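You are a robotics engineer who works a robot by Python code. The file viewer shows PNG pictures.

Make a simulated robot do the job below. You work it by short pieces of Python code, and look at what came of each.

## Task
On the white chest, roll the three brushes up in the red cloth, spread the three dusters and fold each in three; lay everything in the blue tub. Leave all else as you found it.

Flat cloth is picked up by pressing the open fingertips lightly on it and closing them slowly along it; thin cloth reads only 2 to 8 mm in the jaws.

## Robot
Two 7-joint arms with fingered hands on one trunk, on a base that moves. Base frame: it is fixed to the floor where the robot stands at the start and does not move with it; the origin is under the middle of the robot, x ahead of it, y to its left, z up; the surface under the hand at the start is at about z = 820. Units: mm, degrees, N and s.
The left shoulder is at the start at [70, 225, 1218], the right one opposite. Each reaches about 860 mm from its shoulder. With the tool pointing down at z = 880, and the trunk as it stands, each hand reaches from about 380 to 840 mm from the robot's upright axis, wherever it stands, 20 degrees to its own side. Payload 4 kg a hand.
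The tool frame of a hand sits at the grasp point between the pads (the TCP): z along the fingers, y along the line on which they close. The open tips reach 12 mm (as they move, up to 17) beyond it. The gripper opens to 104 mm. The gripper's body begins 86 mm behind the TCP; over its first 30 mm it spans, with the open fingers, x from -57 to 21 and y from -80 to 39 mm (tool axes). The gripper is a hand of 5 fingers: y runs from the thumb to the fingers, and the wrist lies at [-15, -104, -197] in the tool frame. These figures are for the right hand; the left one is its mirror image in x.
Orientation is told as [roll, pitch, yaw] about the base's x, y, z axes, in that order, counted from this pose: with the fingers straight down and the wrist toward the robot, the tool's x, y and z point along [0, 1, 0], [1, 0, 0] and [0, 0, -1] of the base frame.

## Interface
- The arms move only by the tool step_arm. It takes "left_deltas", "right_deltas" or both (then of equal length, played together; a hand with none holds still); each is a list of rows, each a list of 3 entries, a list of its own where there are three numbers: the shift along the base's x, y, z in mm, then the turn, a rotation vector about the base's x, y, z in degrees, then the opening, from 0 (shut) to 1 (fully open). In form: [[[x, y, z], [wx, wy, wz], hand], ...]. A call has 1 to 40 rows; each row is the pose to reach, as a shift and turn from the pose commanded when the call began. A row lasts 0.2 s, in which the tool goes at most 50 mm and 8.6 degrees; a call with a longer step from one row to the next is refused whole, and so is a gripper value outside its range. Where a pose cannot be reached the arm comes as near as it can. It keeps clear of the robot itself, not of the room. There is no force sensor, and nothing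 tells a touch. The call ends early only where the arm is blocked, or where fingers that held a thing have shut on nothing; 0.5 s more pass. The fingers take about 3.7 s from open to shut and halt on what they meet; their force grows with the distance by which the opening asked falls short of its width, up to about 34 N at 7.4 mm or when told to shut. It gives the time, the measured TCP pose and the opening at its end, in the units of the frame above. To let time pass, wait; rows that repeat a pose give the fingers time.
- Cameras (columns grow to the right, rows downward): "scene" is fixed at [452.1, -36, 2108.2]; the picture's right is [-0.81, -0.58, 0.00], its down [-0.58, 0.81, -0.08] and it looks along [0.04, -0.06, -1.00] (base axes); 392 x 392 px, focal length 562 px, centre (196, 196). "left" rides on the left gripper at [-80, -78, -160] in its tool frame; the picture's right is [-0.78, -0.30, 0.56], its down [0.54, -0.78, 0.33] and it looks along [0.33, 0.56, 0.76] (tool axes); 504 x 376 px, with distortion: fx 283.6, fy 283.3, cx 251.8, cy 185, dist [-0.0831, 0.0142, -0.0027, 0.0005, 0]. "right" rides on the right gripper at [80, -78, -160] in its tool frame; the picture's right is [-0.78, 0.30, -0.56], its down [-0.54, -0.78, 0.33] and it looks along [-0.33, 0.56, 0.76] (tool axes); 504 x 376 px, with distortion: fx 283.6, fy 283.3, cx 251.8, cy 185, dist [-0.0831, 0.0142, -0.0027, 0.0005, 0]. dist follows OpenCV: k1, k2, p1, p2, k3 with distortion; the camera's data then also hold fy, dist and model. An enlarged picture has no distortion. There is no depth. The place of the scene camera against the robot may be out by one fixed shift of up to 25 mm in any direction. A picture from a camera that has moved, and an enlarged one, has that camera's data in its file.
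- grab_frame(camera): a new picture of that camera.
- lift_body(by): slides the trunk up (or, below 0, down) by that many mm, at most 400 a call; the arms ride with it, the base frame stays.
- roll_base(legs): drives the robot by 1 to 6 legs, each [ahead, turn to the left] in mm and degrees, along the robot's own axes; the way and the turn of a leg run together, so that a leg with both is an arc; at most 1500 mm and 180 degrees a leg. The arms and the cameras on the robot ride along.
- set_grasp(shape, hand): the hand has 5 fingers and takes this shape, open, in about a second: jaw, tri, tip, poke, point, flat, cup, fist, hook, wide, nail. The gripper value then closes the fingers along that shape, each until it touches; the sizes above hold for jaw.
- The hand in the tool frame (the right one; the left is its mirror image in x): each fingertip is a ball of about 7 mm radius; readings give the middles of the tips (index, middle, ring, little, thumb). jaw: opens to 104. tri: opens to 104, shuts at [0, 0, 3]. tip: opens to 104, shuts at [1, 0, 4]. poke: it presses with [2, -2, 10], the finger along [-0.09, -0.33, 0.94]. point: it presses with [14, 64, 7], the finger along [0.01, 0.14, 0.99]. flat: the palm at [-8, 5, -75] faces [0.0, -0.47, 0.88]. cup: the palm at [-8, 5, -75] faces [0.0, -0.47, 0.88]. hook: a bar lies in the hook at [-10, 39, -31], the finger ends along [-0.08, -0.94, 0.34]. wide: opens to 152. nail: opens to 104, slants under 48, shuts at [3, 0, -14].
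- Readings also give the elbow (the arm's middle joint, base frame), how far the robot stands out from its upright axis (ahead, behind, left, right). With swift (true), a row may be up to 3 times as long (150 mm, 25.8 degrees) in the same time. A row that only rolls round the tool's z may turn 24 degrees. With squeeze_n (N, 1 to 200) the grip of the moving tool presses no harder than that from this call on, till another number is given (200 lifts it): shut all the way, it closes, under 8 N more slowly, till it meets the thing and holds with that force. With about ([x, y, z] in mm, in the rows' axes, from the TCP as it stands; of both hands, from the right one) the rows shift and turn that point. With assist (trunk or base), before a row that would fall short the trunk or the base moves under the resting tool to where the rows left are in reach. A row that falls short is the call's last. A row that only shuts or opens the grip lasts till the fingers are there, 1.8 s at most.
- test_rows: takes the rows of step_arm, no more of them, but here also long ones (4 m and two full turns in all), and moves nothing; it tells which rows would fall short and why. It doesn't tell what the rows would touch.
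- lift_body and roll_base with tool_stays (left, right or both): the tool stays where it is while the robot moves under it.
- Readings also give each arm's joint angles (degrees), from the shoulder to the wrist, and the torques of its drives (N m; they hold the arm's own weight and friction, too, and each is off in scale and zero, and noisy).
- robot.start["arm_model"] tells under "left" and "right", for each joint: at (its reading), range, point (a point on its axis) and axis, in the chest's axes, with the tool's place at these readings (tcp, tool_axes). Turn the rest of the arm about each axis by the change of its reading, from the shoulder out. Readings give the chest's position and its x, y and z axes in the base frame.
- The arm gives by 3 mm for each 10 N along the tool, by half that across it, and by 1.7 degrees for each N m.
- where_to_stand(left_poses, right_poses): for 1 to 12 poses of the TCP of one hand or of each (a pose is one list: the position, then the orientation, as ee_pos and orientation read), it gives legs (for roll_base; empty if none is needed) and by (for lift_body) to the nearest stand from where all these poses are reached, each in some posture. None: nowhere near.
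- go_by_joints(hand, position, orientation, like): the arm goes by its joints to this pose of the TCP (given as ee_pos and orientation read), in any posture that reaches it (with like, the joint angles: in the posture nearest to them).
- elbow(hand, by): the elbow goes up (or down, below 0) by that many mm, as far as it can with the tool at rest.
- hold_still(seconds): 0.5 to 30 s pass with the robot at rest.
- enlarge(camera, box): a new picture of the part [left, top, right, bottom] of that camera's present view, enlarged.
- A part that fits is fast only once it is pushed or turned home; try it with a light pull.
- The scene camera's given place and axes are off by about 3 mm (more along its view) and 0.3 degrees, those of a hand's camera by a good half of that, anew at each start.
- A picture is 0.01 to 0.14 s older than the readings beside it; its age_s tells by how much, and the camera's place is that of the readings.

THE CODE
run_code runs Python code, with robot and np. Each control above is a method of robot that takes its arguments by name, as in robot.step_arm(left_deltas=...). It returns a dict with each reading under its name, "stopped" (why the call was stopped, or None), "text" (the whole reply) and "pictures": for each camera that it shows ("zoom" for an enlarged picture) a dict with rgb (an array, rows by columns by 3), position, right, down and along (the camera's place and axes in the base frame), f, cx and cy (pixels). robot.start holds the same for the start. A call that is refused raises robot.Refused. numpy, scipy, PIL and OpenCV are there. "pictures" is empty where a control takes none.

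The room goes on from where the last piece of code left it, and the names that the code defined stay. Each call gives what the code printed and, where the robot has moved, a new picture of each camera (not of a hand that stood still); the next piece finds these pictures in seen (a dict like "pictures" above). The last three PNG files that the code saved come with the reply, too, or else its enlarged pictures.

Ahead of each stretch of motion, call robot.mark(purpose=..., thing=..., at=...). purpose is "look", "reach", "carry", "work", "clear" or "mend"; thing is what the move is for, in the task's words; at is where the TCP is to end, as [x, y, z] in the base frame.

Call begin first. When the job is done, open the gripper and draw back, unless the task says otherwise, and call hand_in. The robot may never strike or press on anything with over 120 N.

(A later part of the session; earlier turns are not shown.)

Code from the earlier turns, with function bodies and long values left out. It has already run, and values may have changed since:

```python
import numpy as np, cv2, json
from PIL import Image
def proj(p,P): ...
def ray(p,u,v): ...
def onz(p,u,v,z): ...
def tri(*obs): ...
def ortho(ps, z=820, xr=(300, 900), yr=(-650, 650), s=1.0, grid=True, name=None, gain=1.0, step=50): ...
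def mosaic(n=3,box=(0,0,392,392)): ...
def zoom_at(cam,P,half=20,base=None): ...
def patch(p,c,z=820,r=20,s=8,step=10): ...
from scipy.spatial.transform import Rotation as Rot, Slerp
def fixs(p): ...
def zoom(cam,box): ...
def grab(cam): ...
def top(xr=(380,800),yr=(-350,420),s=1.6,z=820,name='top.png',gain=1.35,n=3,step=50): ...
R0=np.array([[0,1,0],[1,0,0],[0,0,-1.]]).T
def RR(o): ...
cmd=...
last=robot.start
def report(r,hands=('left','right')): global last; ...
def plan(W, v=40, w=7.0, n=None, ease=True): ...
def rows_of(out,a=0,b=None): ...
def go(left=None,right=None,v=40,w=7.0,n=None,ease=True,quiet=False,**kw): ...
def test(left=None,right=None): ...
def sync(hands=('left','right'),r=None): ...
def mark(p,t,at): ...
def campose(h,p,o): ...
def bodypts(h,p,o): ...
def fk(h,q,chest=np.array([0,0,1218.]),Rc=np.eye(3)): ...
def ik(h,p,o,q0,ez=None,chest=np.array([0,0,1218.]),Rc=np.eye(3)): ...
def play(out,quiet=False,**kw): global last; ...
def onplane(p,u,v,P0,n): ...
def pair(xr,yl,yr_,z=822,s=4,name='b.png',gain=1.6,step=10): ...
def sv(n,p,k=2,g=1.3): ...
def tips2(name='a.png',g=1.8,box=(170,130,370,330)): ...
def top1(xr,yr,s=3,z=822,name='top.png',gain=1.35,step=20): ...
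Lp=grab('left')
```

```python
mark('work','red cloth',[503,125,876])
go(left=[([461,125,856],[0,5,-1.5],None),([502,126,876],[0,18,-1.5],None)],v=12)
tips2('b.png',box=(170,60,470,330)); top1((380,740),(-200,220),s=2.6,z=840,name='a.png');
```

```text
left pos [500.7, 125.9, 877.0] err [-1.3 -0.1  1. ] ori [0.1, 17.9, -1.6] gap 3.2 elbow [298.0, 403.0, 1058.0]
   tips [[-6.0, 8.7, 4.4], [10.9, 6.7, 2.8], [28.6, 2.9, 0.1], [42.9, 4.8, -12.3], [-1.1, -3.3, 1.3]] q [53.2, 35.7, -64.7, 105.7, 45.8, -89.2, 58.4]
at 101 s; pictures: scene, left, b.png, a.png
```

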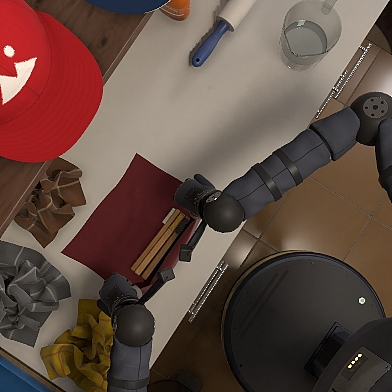

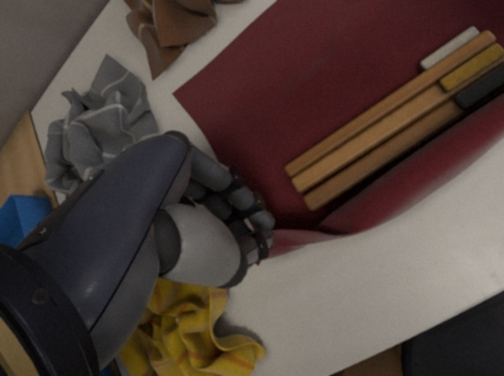

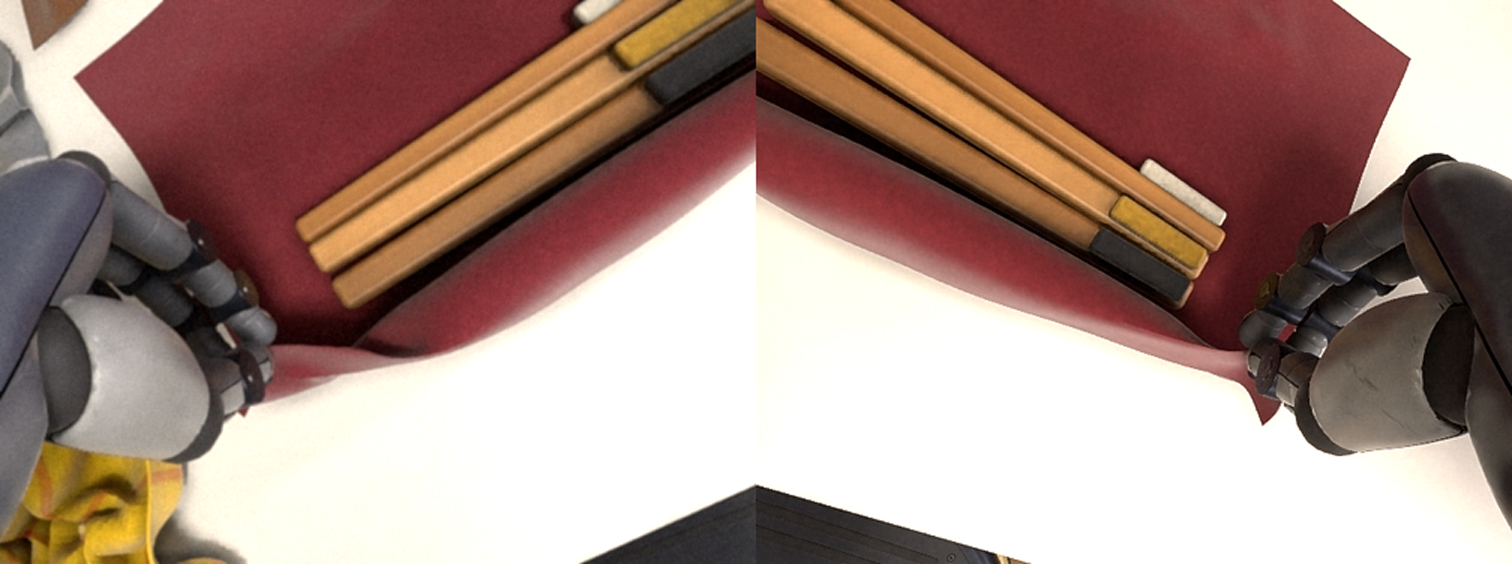

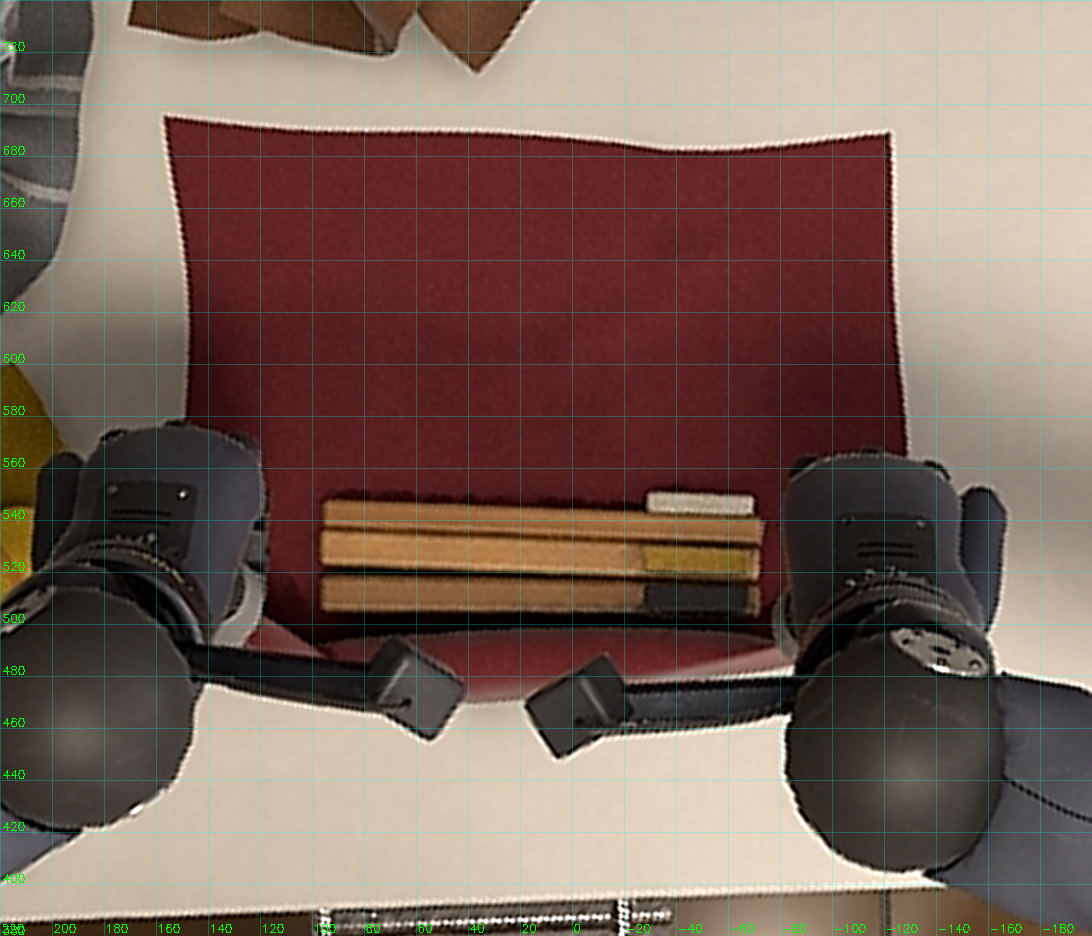

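```python
mark('work','red cloth',[558,128,848])
go(left=[([535,129,870],[0,32,-1.5],None),([559,129,849],[0,45,-1.5],None)],right=[([530,-100,870],[0,32,-1.5],None),([554,-101,849],[0,45,-1.5],None)],v=10)
tips2('b.png',box=(170,60,470,330)); top1((380,740),(-200,220),s=2.6,z=840,name='a.png');
```

```text
left pos [558.2, 129.4, 849.5] err [-0.8  0.4  0.5] ori [0.1, 44.8, -1.6] gap 3.2 elbow [359.0, 305.0, 1079.0]
   tips [[-6.0, 8.7, 4.4], [10.9, 6.7, 2.8], [28.6, 2.9, 0.1], [42.9, 4.8, -12.3], [-1.1, -3.3, 1.3]] q [62.9, 17.2, -64.9, 57.5, 64.0, -95.5, 33.4]
right pos [552.3, -100.5, 850.2] err [-1.7  0.5  1.2] ori [0.1, 44.8, -1.5] gap 0.7 elbow [372.0, -303.0, 1109.0]
   tips [[10.7, 5.5, 3.3], [-10.0, -3.3, -2.2], [-25.7, -4.5, -65.0], [-36.9, -5.4, -70.1], [-0.2, 5.6, -1.6]] q [69.6, 17.0, -80.2, 58.4, 76.8, -88.6, 41.9]
at 106 s; pictures: scene, right, left, b.png, a.png
```

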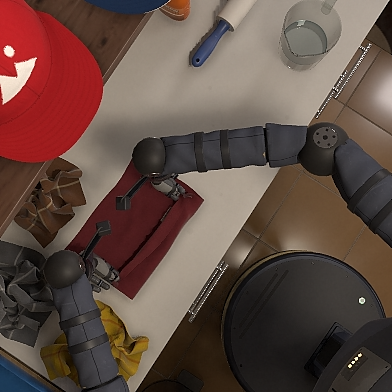

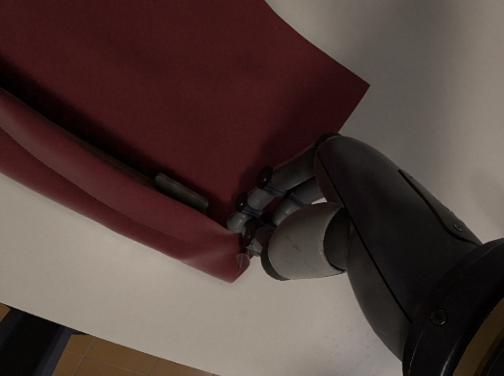

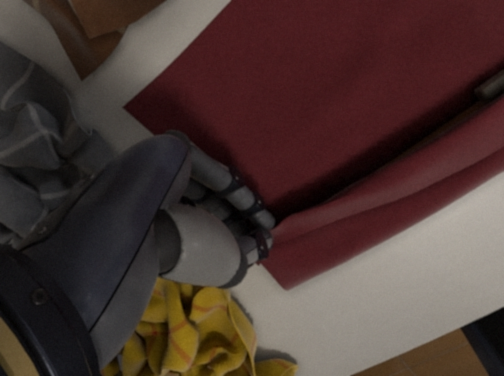

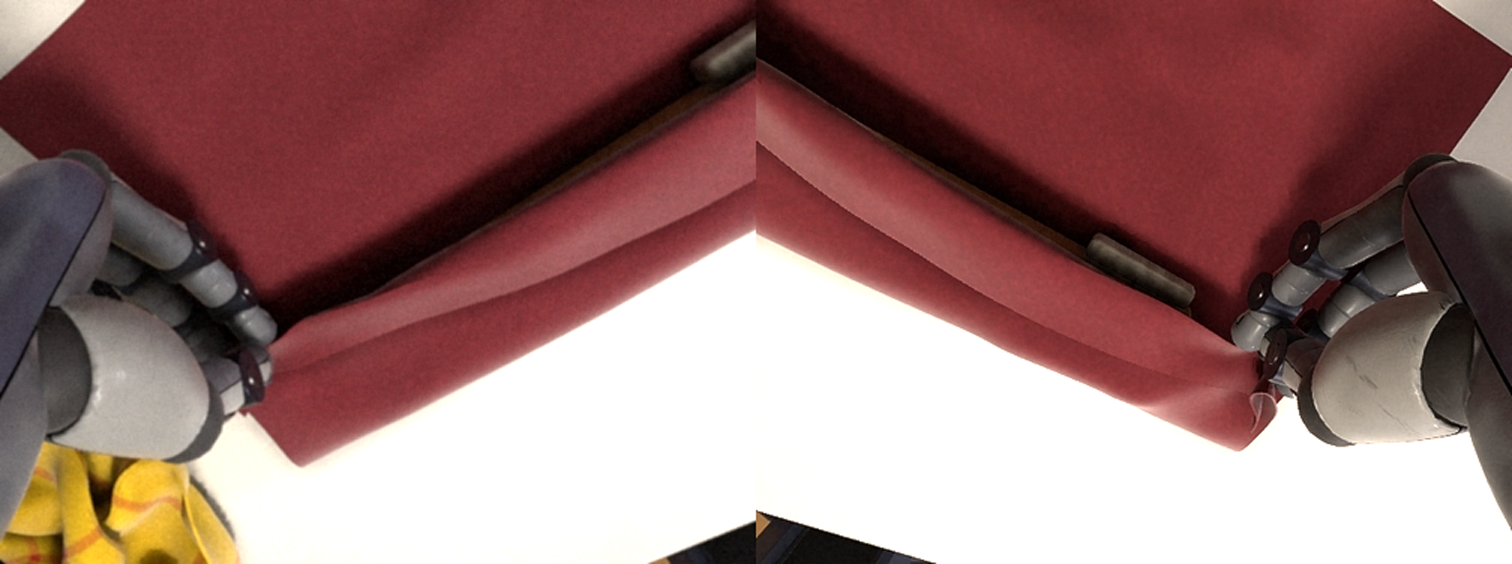

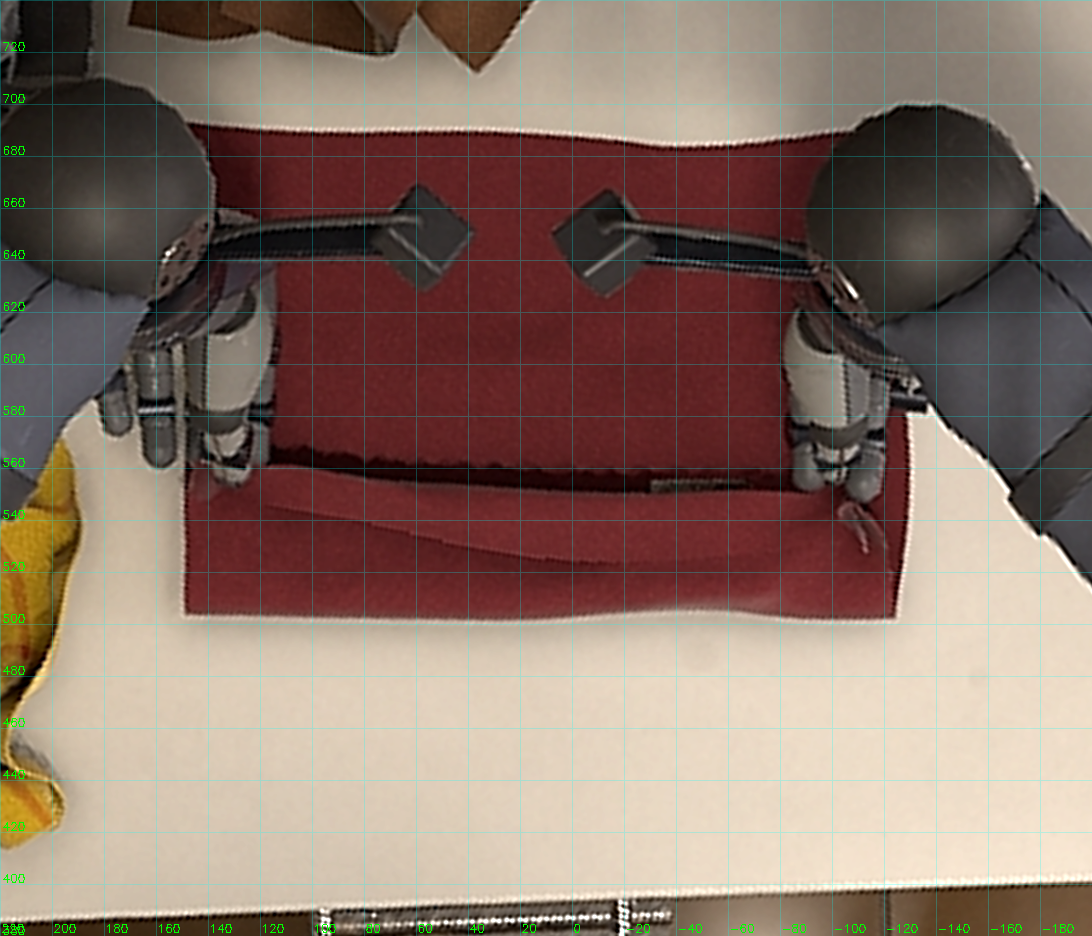

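```python
mark('clear','red cloth',[620,130,880])
go(left=[([561,129,851],None,20),([590,130,868],[0,35,-1.5],27),([630,131,875],[0,15,-1.5],27)],right=[([556,-101,851],None,20),([585,-101,868],[0,35,-1.5],27),([625,-101,875],[0,15,-1.5],27)],v=[10,15,20])
top1((380,740),(-200,220),s=2.6,z=835,name='a.png'); tips2('b.png',box=(170,60,500,376))
```

```text
left pos [629.6, 130.9, 875.3] err [-0.4 -0.1  0.3] ori [0.0, 14.9, -1.4] gap 26.1 elbow [344.0, 350.0, 1082.0]
   tips [[-7.1, 21.1, 3.3], [10.7, 20.4, 3.5], [28.3, 21.4, 0.0], [42.2, 23.4, -12.6], [0.6, -22.1, 3.3]] q [62.1, 25.5, -66.1, 75.7, 47.9, -77.5, 43.8]
right pos [624.3, -100.9, 875.4] err [-0.7  0.1  0.4] ori [0.0, 14.8, -1.4] gap 24.8 elbow [365.0, -343.0, 1126.0]
   tips [[8.6, 19.5, 3.6], [-8.9, 21.8, 4.0], [-24.7, -6.3, -55.1], [-36.7, -8.3, -61.7], [-0.4, -20.8, 2.7]] q [72.3, 24.2, -83.8, 75.7, 56.2, -71.8, 56.3]
at 110 s; pictures: scene, right, left, a.png, b.png
```

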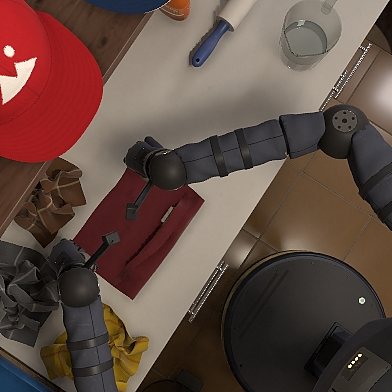

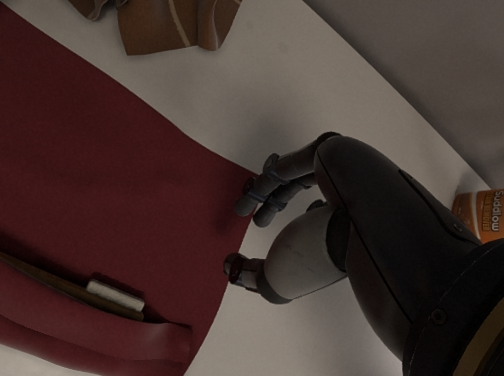

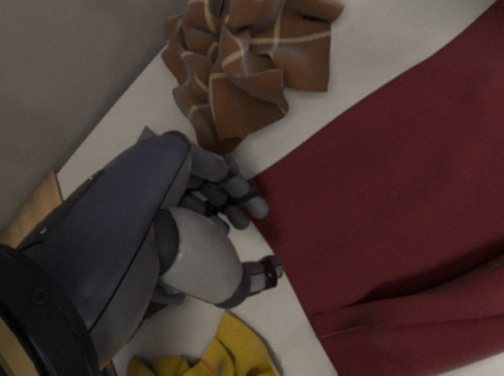

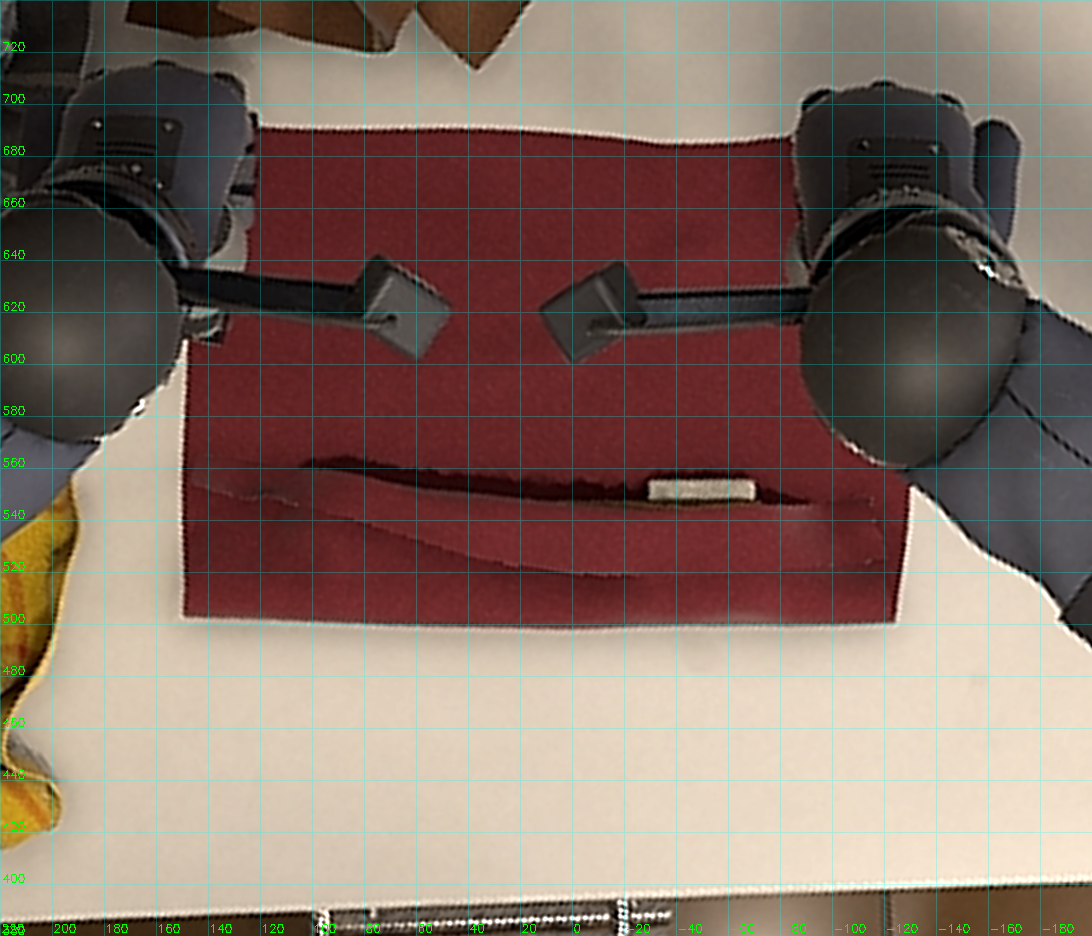

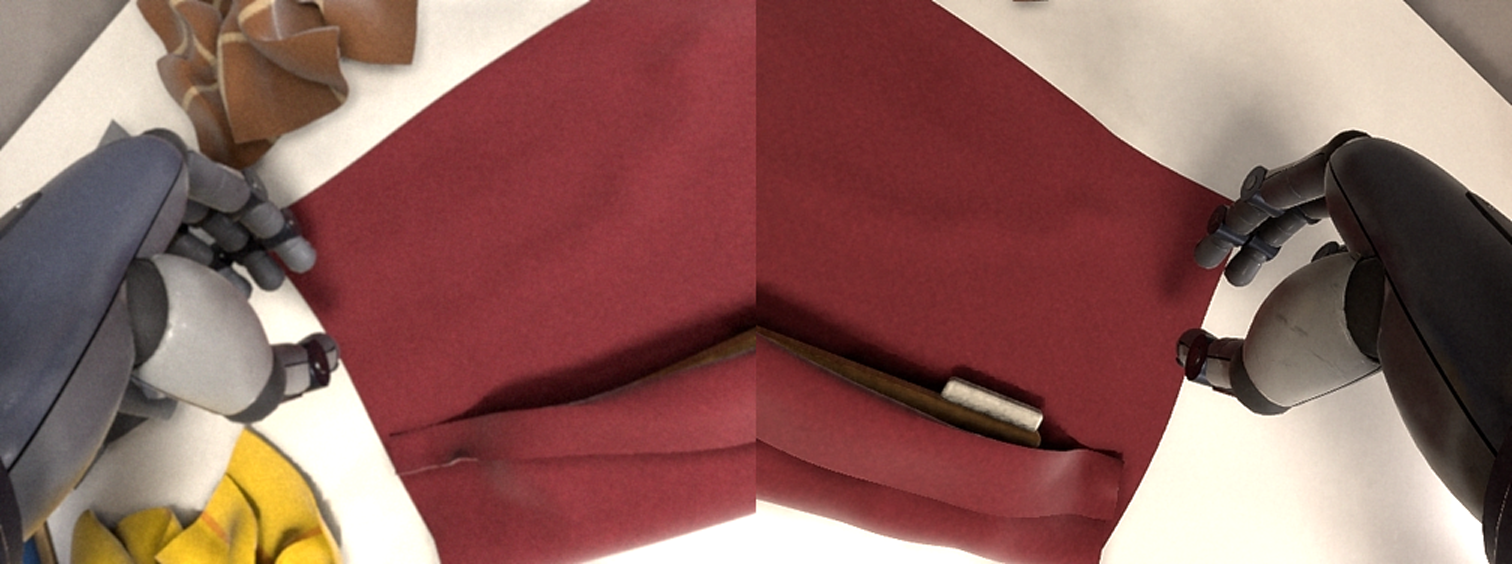

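```python
def YP(yaw,pitch=0,roll=0): return Rot.from_euler('x',roll,degrees=True)*Rot.from_euler('y',pitch,degrees=True)*Rot.from_euler('z',yaw,degrees=True)
def shelfgap(el,sh=np.array([70,225,1218.])):
    t=np.linspace(0,1,20)[:,None]; P=sh+(np.array(el)-sh)*t
    d=np.hypot(np.maximum(0,(395+0.04*P[:,0])-P[:,1]),np.maximum(0,1230-P[:,2])); return round(float(d.min()-55))
def chain(h,L,q=None):
    q=last[h+'_joint angles'] if q is None else q
    for p,o in L:
        q,e,el=ik(h,p,o,q); print(h,p,q,e,el,shelfgap(el) if h=='left' else '')
chain('left',[([660,133,860],YP(-45)),([691,133,831],YP(-90)),([560,133,930],YP(-90,-20)),([436,133,842],YP(-90,-35))])
chain('right',[([660,-99,860],YP(45)),([686,-99,831],YP(90)),([560,-99,930],YP(90,-20)),([436,-99,842],YP(90,-35))])
test(left=[([691,133,831],YP(-90),1),([560,133,930],YP(-90,-20),1),([436,133,842],YP(-90,-35),1)],right=[([686,-99,831],YP(90),1),([560,-99,930],YP(90,-20),1),([436,-99,842],YP(90,-35),1)]);
```

```text
left [660, 133, 860] [ 56.8  28.5 -59.2  68.7  68.  -54.9 -15.9] 0.0 [ 325.  368. 1063.] 84
left [691, 133, 831] [ 70.7   3.5 -46.1   7.3  83.7 -74.4 -97.8] 15.4 [ 386.  231. 1122.] 118
left [560, 133, 930] [ 42.3  36.1 -38.6  98.6  72.3 -72.7 -57.7] 0.0 [ 266.  409. 1026.] 80
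left [436, 133, 842] [  7.7  46.8 -35.2 124.   47.3 -48.3 -55.8] 0.0 [118. 458. 988.] 76
right [660, -99, 860] [ 65.5  27.8 -76.1  68.2  74.3 -47.1  -8.3] 0.0 [ 346. -362. 1098.] 
right [686, -99, 831] [ 71.2   1.  -58.2   7.3  95.  -72.4 -95.3] 12.4 [ 386. -214. 1122.] 
right [560, -99, 930] [ 50.7  37.6 -52.3  98.5  74.4 -64.6 -51.1] 0.0 [ 287. -414. 1056.] 
right [436, -99, 842] [ 18.8  47.5 -50.1 123.9  39.  -45.9 -42.5] 0.0 [ 157. -458. 1001.] 
left hand would fall short: row 1 (row 1: the arm is stretched; short by 9.0 mm and 9.0 degrees; another posture of the arm reaches the last pose; with assist the robot looks for a place from which the rows are in reach)
right hand would fall short: row 1 (row 1: the arm is stretched; short by 8.0 mm and 8.0 degrees; another posture of the arm reaches the last pose; with assist the robot looks for a place from which the rows are in reach)
left fingertips at the last pose, as now bent (base frame): [[433.0, 112.0, 836.0], [447.0, 113.0, 846.0], [458.0, 112.0, 859.0], [463.0, 110.0, 877.0], [438.0, 155.0, 841.0]]
right fingertips at the last pose, as now bent (base frame): [[430.0, -79.0, 834.0], [445.0, -78.0, 845.0], [424.0, -106.0, 902.0], [429.0, -107.0, 914.0], [437.0, -120.0, 840.0]]
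at 110 s; pictures: scene
```

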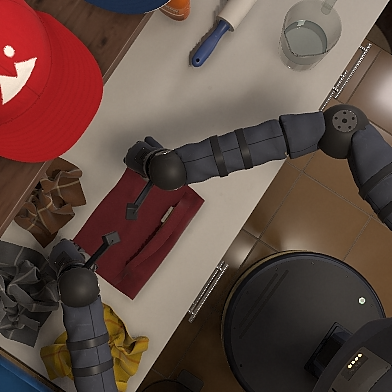

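```python
def tipmodel(h,g,shape):
    s=1 if h=='right' else -1
    ix={'jaw':6,'tip':1,'tri':0}[shape]
    return np.array([ix*s,g/2+7.5,4.2]),np.array([0,-g/2-7.3,3.0])
def pinchpose(h,xy,yaw,tilt=0,g=26,zb=820.7,shape='jaw'):
    # xy: middle between the two tips; zb: height of the balls' undersides; tilt>0 leans the wrist to the index side
    s=1 if h=='right' else -1; I,T=tipmodel(h,g,shape); roll=-s*tilt
    R=RR([roll,0,0]).as_matrix()@R0; d=R@(I-T); pitch=np.degrees(np.arctan2(d[2],d[0]))
    o=[roll,pitch,yaw]; R=RR(o).as_matrix()@R0; m=R@(I+T)/2
    return np.array([xy[0],xy[1],zb+7])-m,o
def up(p,dz,dx=0,dy=0): return np.array(p)+[dx,dy,dz]
pl,ol=pinchpose('left',(688,133),-85,20); pr,orr=pinchpose('right',(682,-98),85,20,shape='tip')
print(pl,ol,pr,orr); chain('left',[(pl,ol)]); chain('right',[(pr,orr)])
mark('reach','red cloth',pr)
r=robot.set_grasp(shape='tip',hand='right'); cmd['right']['g']=1.0; report(r,['right'])
go(left=[(up(pl,38,-12),ol,26),(up(pl,16),ol,26)],right=[(up(pr,38,-12),orr,32),(up(pr,16),orr,26)],v=[30,12],w=8)
pair((620,740),(70,200),(-165,-35),s=5); tips2('a.png')
```

```text
[689.5432168  133.57897451 832.08785488] [20, np.float64(-4.456344334925124), -85] [681.22161134 -98.16063713 831.2480004 ] [-20, np.float64(-2.0629516137371153), 85]
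left [689.5432168  133.57897451 832.08785488] [ 52.2  20.5 -44.6  51.9  81.3 -58.3 -84.5] 0.0 [ 327.  327. 1037.] 105
right [681.22161134 -98.16063713 831.2480004 ] [ 57.3  22.  -61.1  55.8  86.5 -50.7 -75.7] 0.0 [ 338. -332. 1057.] 
right pos [624.4, -100.8, 875.3] err [-0.6  0.2  0.3] ori [0.1, 14.8, -1.4] gap 94.1 elbow [365.0, -343.0, 1126.0]
   tips [[0.6, 55.5, 3.3], [-9.0, -2.6, -44.3], [-24.7, -6.3, -55.1], [-36.7, -8.3, -61.7], [0.1, -58.4, 1.0]] q [72.2, 24.2, -83.7, 75.6, 56.3, -71.8, 56.2]
left pos [687.9, 133.6, 848.8] err [-1.6  0.   0.7] ori [19.8, -4.4, -84.8] gap 25.7 elbow [335.0, 353.0, 1068.0]
   tips [[-5.7, 19.5, 4.7], [10.7, 20.4, 3.5], [27.6, 20.0, 0.6], [41.8, 22.5, -12.0], [-0.5, -20.8, 2.9]] q [58.4, 25.9, -60.3, 55.2, 93.5, -52.5, -80.9]
right pos [680.5, -98.0, 848.0] err [-0.7  0.2  0.8] ori [-20.1, -2.1, 85.0] gap 25.7 elbow [350.0, -350.0, 1095.0]
   tips [[-0.3, 19.4, 3.8], [-7.9, -4.1, -47.0], [-24.7, -6.3, -55.1], [-36.5, -8.9, -62.6], [-0.2, -19.8, 2.7]] q [65.3, 25.5, -77.0, 58.5, 98.6, -44.4, -73.6]
at 115 s; pictures: scene, right, left, b.png, a.png
```

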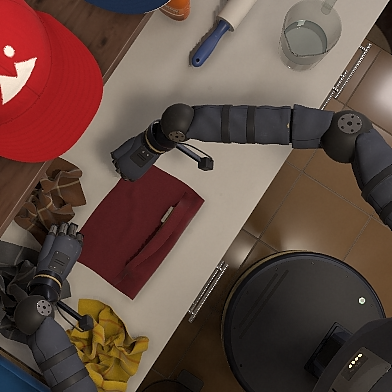

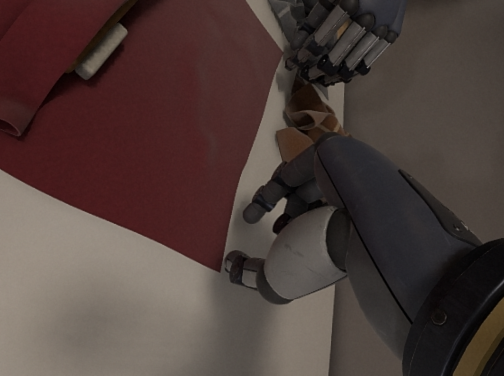

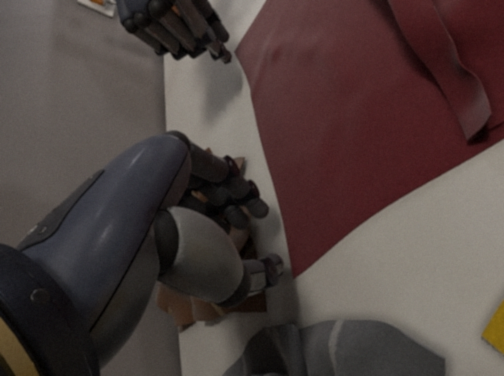

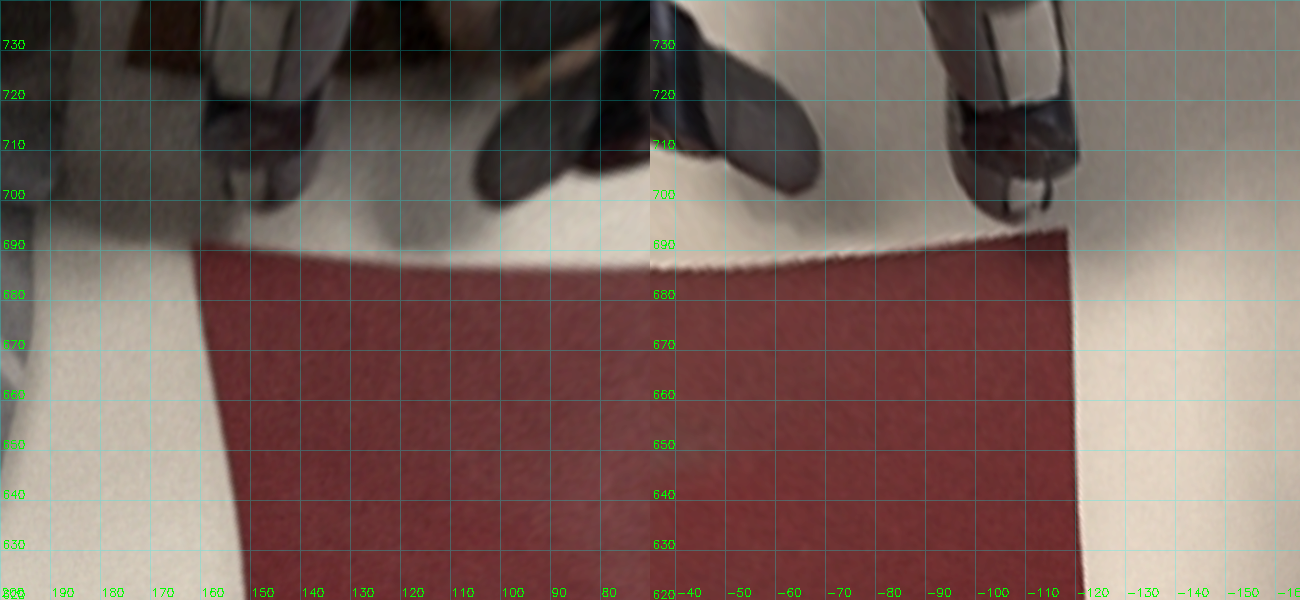

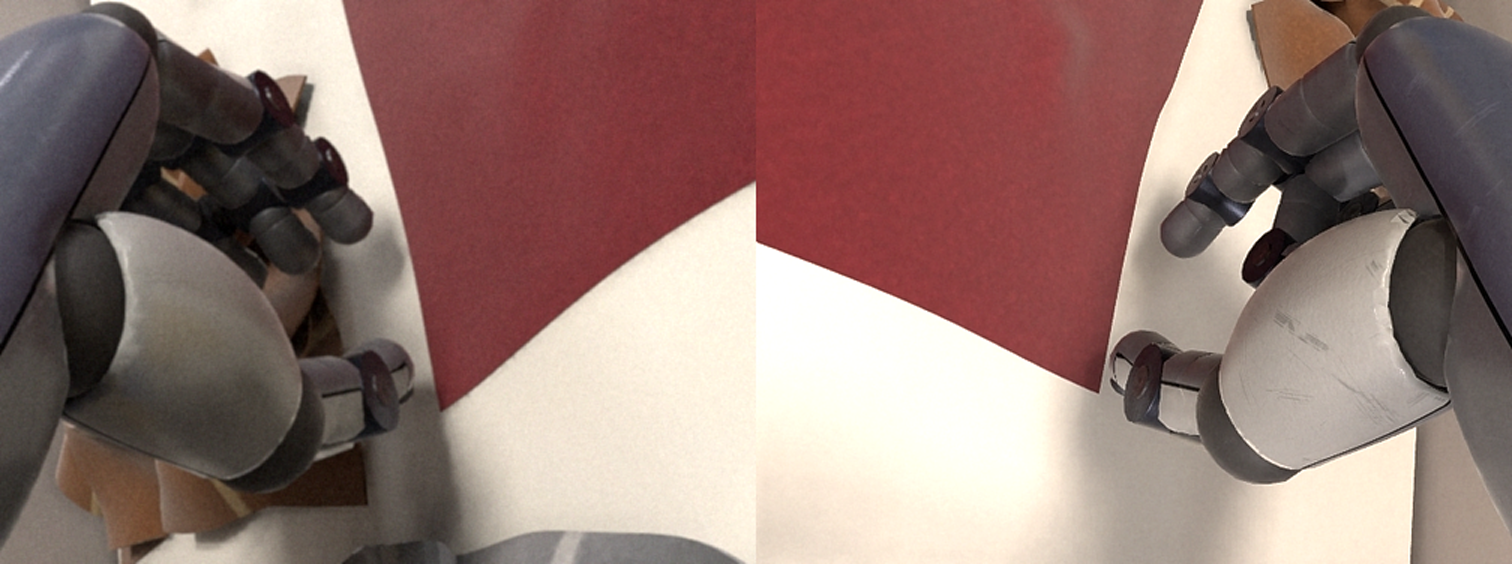

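```python
def tipsworld(h,r=None):
    r=r or last; R=RR(r[h+'_orientation']).as_matrix()@R0
    return np.array(r[h+'_ee_pos'])+np.array(r[h+'_fingertips'])@R.T
ims=[]
for h,box in(('left',(215,170,305,300)),('right',(199,170,289,300))):
    p=zoom(h,box); im=cv2.resize(np.clip(p['rgb']*1.7,0,255).astype(np.uint8),None,fx=2,fy=2,interpolation=cv2.INTER_CUBIC)
    for t in tipsworld(h)[[0,1,4]]:
        u,v=proj(p,t)*2; rad=7*p['f']/((t-p['position'])@p['along'])*2
        cv2.circle(im,(int(u),int(v)),int(rad),(0,255,0),1); cv2.circle(im,(int(u),int(v)),2,(0,255,0),-1)
    ims.append(im[:,200:800]); print(h,tipsworld(h)[[0,4]].round(1),p['f'],rad/7)
Image.fromarray(np.hstack(ims)).save('a.png')
top1((620,740),(-170,210),s=3.4,z=822,name='b.png',step=10);
```

```text
left [[686.  113.4 844. ]
 [686.6 154.1 844.3]] 806.1 8.84576040816921
right [[ 683.8  -78.7  845.2]
 [ 679.9 -117.7  844.8]] 805.5 8.774673825070321
at 115 s; pictures: a.png, b.png
```

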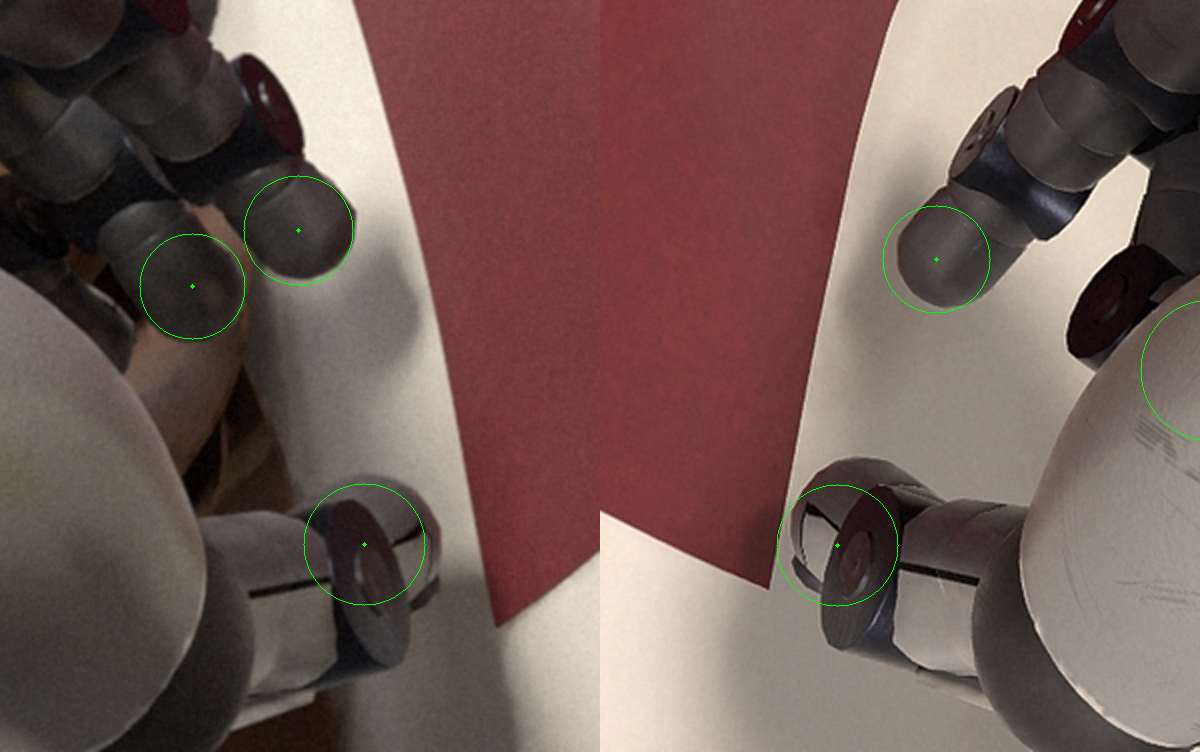

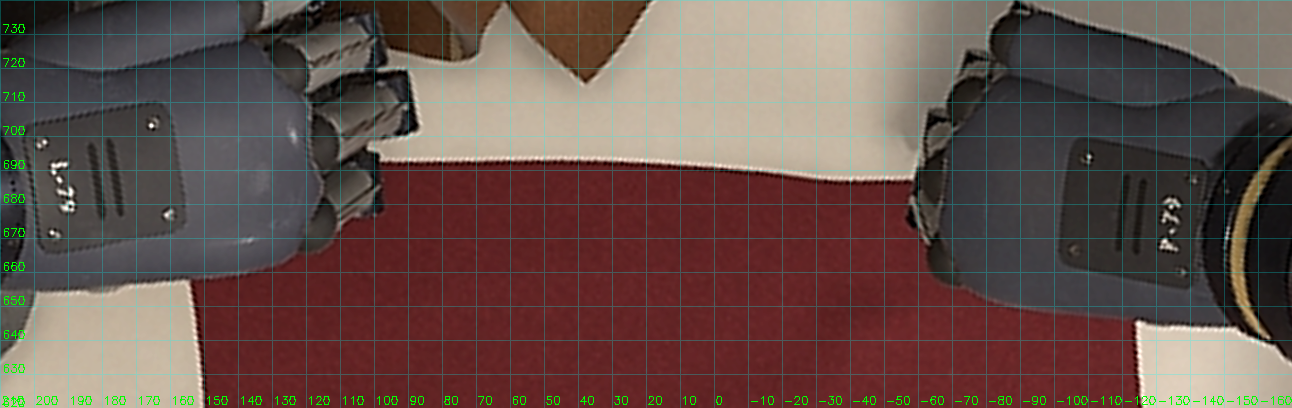

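```python
pl,ol=pinchpose('left',(683.5,134),-85,20); pr,orr=pinchpose('right',(684.5,-95),88,20,shape='tip')
mark('reach','red cloth',pr)
go(left=[(pl,ol,26)],right=[(pr,orr,26)],v=6)
mark('work','red cloth',pr)
go(left=[(None,None,0)],right=[(None,None,0)],n=8,ease=False,squeeze_n=12)
tips2('a.png')
```

```text
left pos [684.2, 134.8, 834.2] err [-0.8  0.2  2.1] ori [19.9, -4.4, -84.7] gap 25.6 elbow [332.0, 351.0, 1061.0]
   tips [[-5.7, 19.5, 4.7], [10.7, 20.4, 3.5], [27.6, 20.0, 0.6], [41.8, 22.5, -12.0], [0.9, -20.8, 2.5]] q [57.0, 25.6, -59.9, 54.4, 93.4, -51.5, -82.4]
right pos [682.4, -95.1, 833.4] err [-1.3  0.1  2.2] ori [-20.2, -2.0, 88.1] gap 26.5 elbow [352.0, -335.0, 1086.0]
   tips [[0.2, 19.9, 3.7], [-7.9, -4.1, -47.0], [-24.7, -6.3, -55.1], [-36.1, -7.9, -62.0], [-1.7, -20.6, 3.0]] q [63.9, 22.8, -75.0, 53.0, 101.2, -46.6, -81.6]
left pos [684.4, 133.9, 835.1] err [-0.6 -0.7  3. ] ori [19.9, -4.6, -84.7] gap 0.0 elbow [332.0, 352.0, 1061.0]
   tips [[-7.6, 3.9, 4.5], [11.0, 1.4, 3.9], [27.7, 0.3, 0.3], [42.9, 2.7, -11.6], [1.2, -2.7, 3.2]] q [57.0, 25.6, -59.9, 54.6, 93.5, -51.5, -82.3]
right pos [682.6, -95.1, 832.2] err [-1.1  0.1  1. ] ori [-20.1, -2.1, 88.1] gap 0.0 elbow [352.0, -335.0, 1085.0]
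   tips [[1.4, 2.0, 3.3], [-9.1, -3.1, -58.1], [-25.5, -4.1, -65.5], [-36.5, -6.6, -70.4], [-3.7, -5.2, 3.0]] q [63.8, 22.7, -74.9, 52.8, 101.3, -46.6, -81.8]
at 126 s; pictures: scene, right, left, a.png
```

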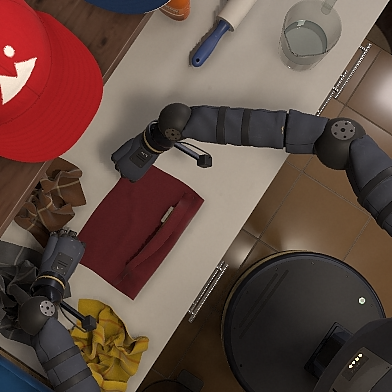

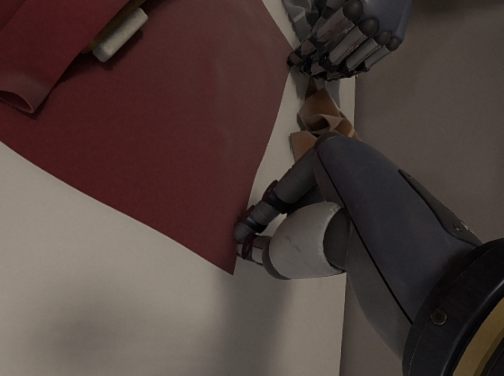

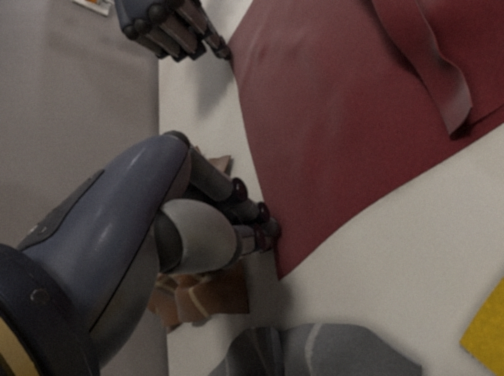

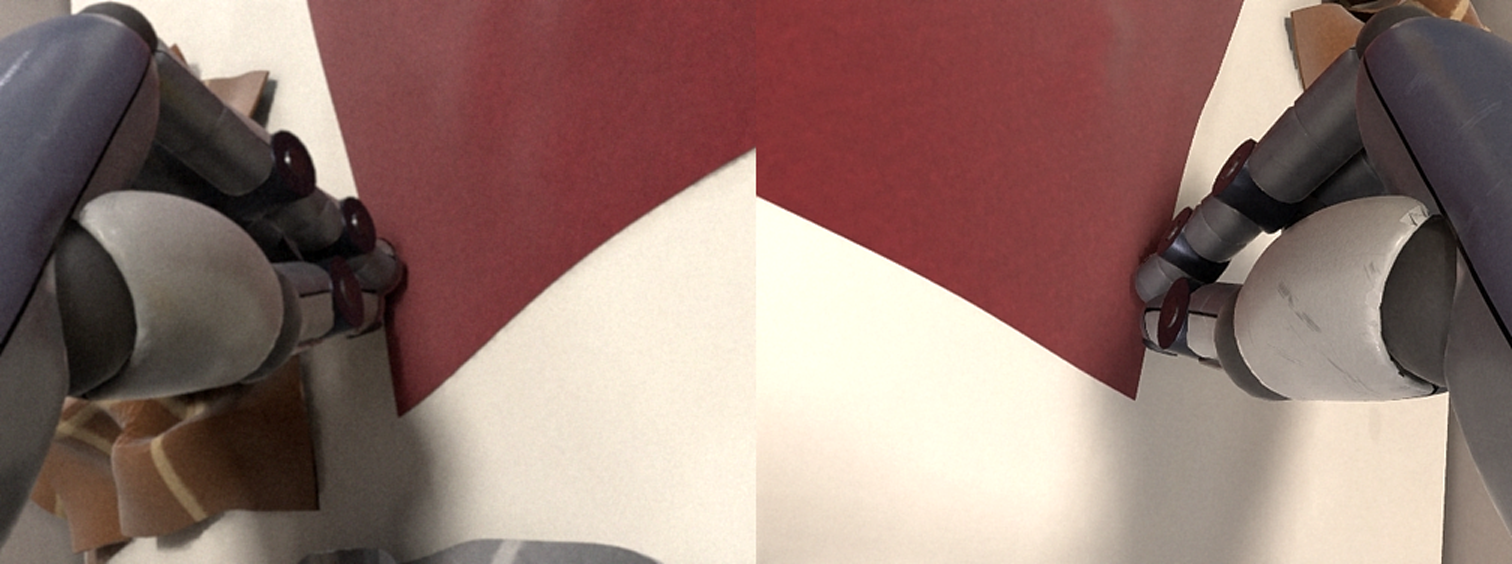

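```python
def overlay(name='a.png',boxes=((215,170,335,310),(169,170,289,310)),g=1.9):
    ims=[]
    for h,box in zip(('left','right'),boxes):
        p=zoom(h,box); im=cv2.resize(np.clip(p['rgb']*g,0,255).astype(np.uint8),None,fx=2,fy=2,interpolation=cv2.INTER_CUBIC)
        for t in tipsworld(h)[[0,4]]:
            u,v=proj(p,t)*2; rad=7*p['f']/((t-p['position'])@p['along'])*2
            cv2.circle(im,(int(u),int(v)),int(rad),(0,255,0),1); u,v=proj(p,[t[0],t[1],822])*2; cv2.circle(im,(int(u),int(v)),3,(255,255,0),-1)
        ims.append(im[:,150:850]); print(h,tipsworld(h)[[0,1,4]].round(1))
    Image.fromarray(np.hstack(ims)).save(name)
overlay()
Lp=zoom('left',[0,0,504,376]); Rp=zoom('right',[0,0,504,376])
a=ortho(Lp,z=822,xr=(640,720),yr=(-150,190),s=3.6,gain=1.7,step=10); b=ortho(Rp,z=822,xr=(640,720),yr=(-150,190),s=3.6,gain=1.7,step=10)
Image.fromarray(np.vstack([a,b])).save('b.png'); print(last['left_joint torques'],last['right_joint torques'],last['chest position'],last['chest axes'])
```

```text
left [[679.2 129.  828.6]
 [696.1 133.6 835.3]
 [686.4 136.6 832.3]]
right [[ 682.5  -93.   828.7]
 [ 671.   -99.9  889.7]
 [ 686.9 -100.4  830.5]]
[16.54, 1.78, 4.16, 2.1, 0.12, 0.06, 0.01] [21.05, 1.44, 7.05, 1.7, 0.38, 0.02, -0.05] [-0.5, 0.0, 1218.3] [[1.0, -0.0011, 0.0004], [0.0011, 1.0, 0.0], [-0.0004, 0.0, 1.0]]
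at 130 s; pictures: a.png, b.png
```

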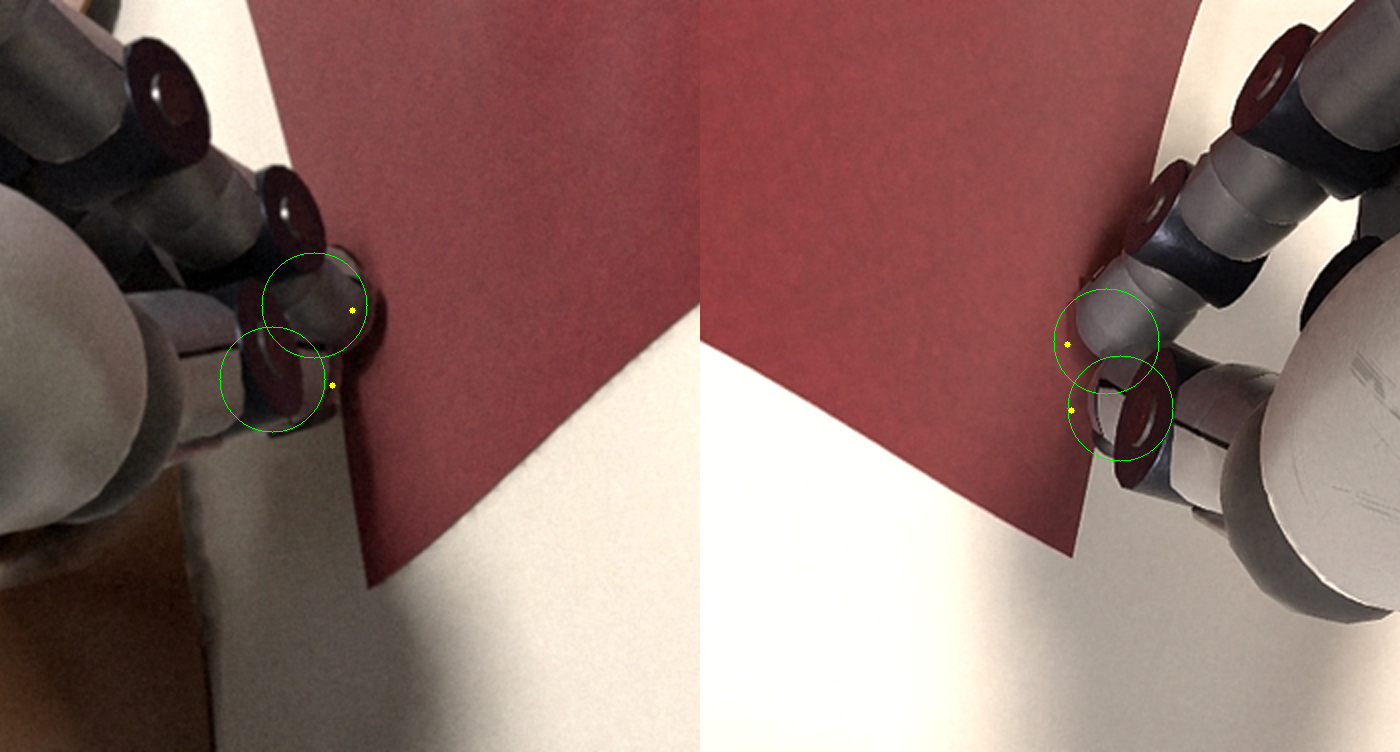

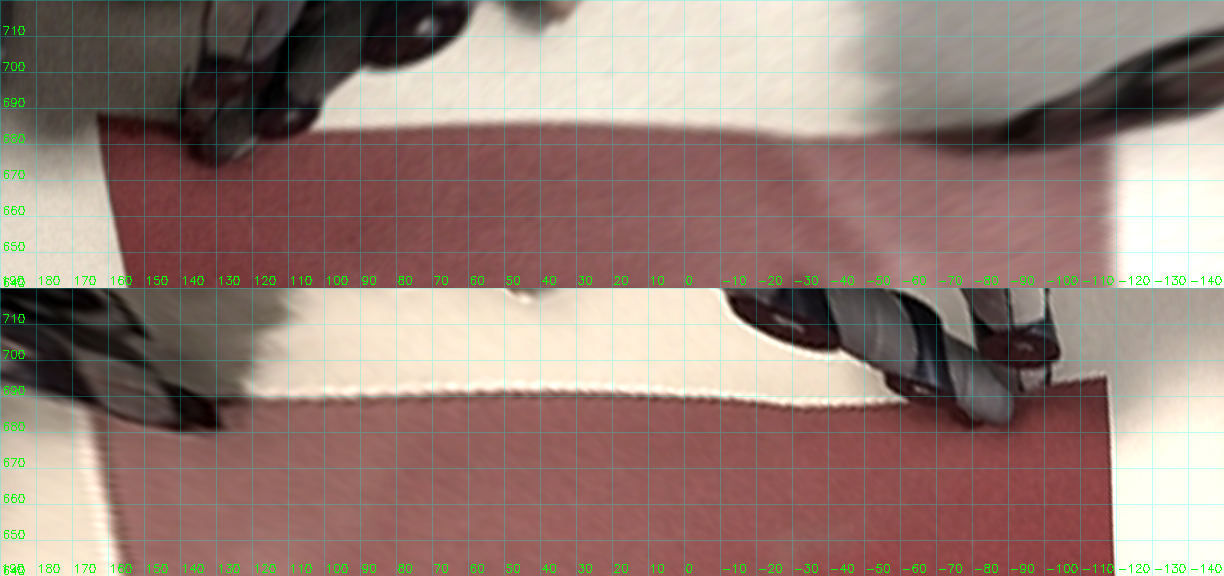

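```python
def pinchpose(h,xy,yaw,tilt=0,g=26,zb=820.5,shape='jaw',bias=-1.5):
    s=1 if h=='right' else -1; I,T=tipmodel(h,g,shape); roll=-s*tilt
    R=RR([roll,0,0]).as_matrix()@R0; d=R@(I-T); pitch=np.degrees(np.arctan2(d[2],d[0]))+bias
    o=[roll,float(pitch),yaw]; R=RR(o).as_matrix()@R0; m=R@(I+T)/2
    return np.array([xy[0],xy[1],zb+7])-m,o
def along(yaw,d): return np.array([np.cos(np.radians(yaw)),np.sin(np.radians(yaw)),0])*d
pl,ol=pinchpose('left',(676,135),-76,4); pr,orr=pinchpose('right',(681,-92),76,4)
chain('left',[(pl,ol)]); chain('right',[(pr,orr)])
mark('mend','red cloth',pr)
go(left=[(up(pl,16),ol,14)],right=[(up(pr,16),orr,14)],v=15,quiet=True)
r=robot.set_grasp(shape='jaw',hand='right'); cmd['right']['g']=1.0
go(left=[(up(pl,12),ol,26),(pl,ol,26)],right=[(up(pr,12),orr,26),(pr,orr,26)],v=6)
overlay('a.png')
```

```text
left [678.57557699 136.00237931 831.28571511] [ 61.8  19.6 -60.4  40.5  96.4 -61.1 -73.6] 0.0 [ 354.  319. 1077.] 100
right [683.57557699 -93.00237931 831.28571511] [ 66.4  15.8 -73.5  37.5 106.4 -55.4 -72.2] 0.0 [ 368. -296. 1094.] 
left pos [677.9, 136.3, 834.1] err [-0.7  0.3  2.8] ori [4.1, -3.6, -75.9] gap 25.6 elbow [353.0, 320.0, 1077.0]
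   tips [[-6.1, 20.0, 4.0], [10.7, 19.2, 3.9], [27.2, 20.3, -0.2], [42.2, 22.3, -11.7], [0.4, -22.0, 3.4]] q [61.7, 19.9, -60.0, 41.3, 95.5, -61.3, -72.7]
right pos [682.4, -92.9, 834.1] err [-1.2  0.1  2.8] ori [-4.0, -3.7, 75.9] gap 25.6 elbow [368.0, -299.0, 1097.0]
   tips [[5.9, 20.0, 3.6], [-10.9, 20.1, 3.7], [-27.4, 20.2, -0.4], [-43.0, 23.0, -12.6], [0.4, -19.6, 3.3]] q [67.1, 16.2, -75.3, 38.3, 107.7, -54.9, -71.7]
left [[677.2 115.3 830.9]
 [693.2 120.2 832.2]
 [673.2 157.5 829.4]]
right [[ 681.9  -71.9  831.4]
 [ 698.1  -76.   832.5]
 [ 677.5 -111.6  829.5]]
at 141 s; pictures: scene, right, left, a.png
```

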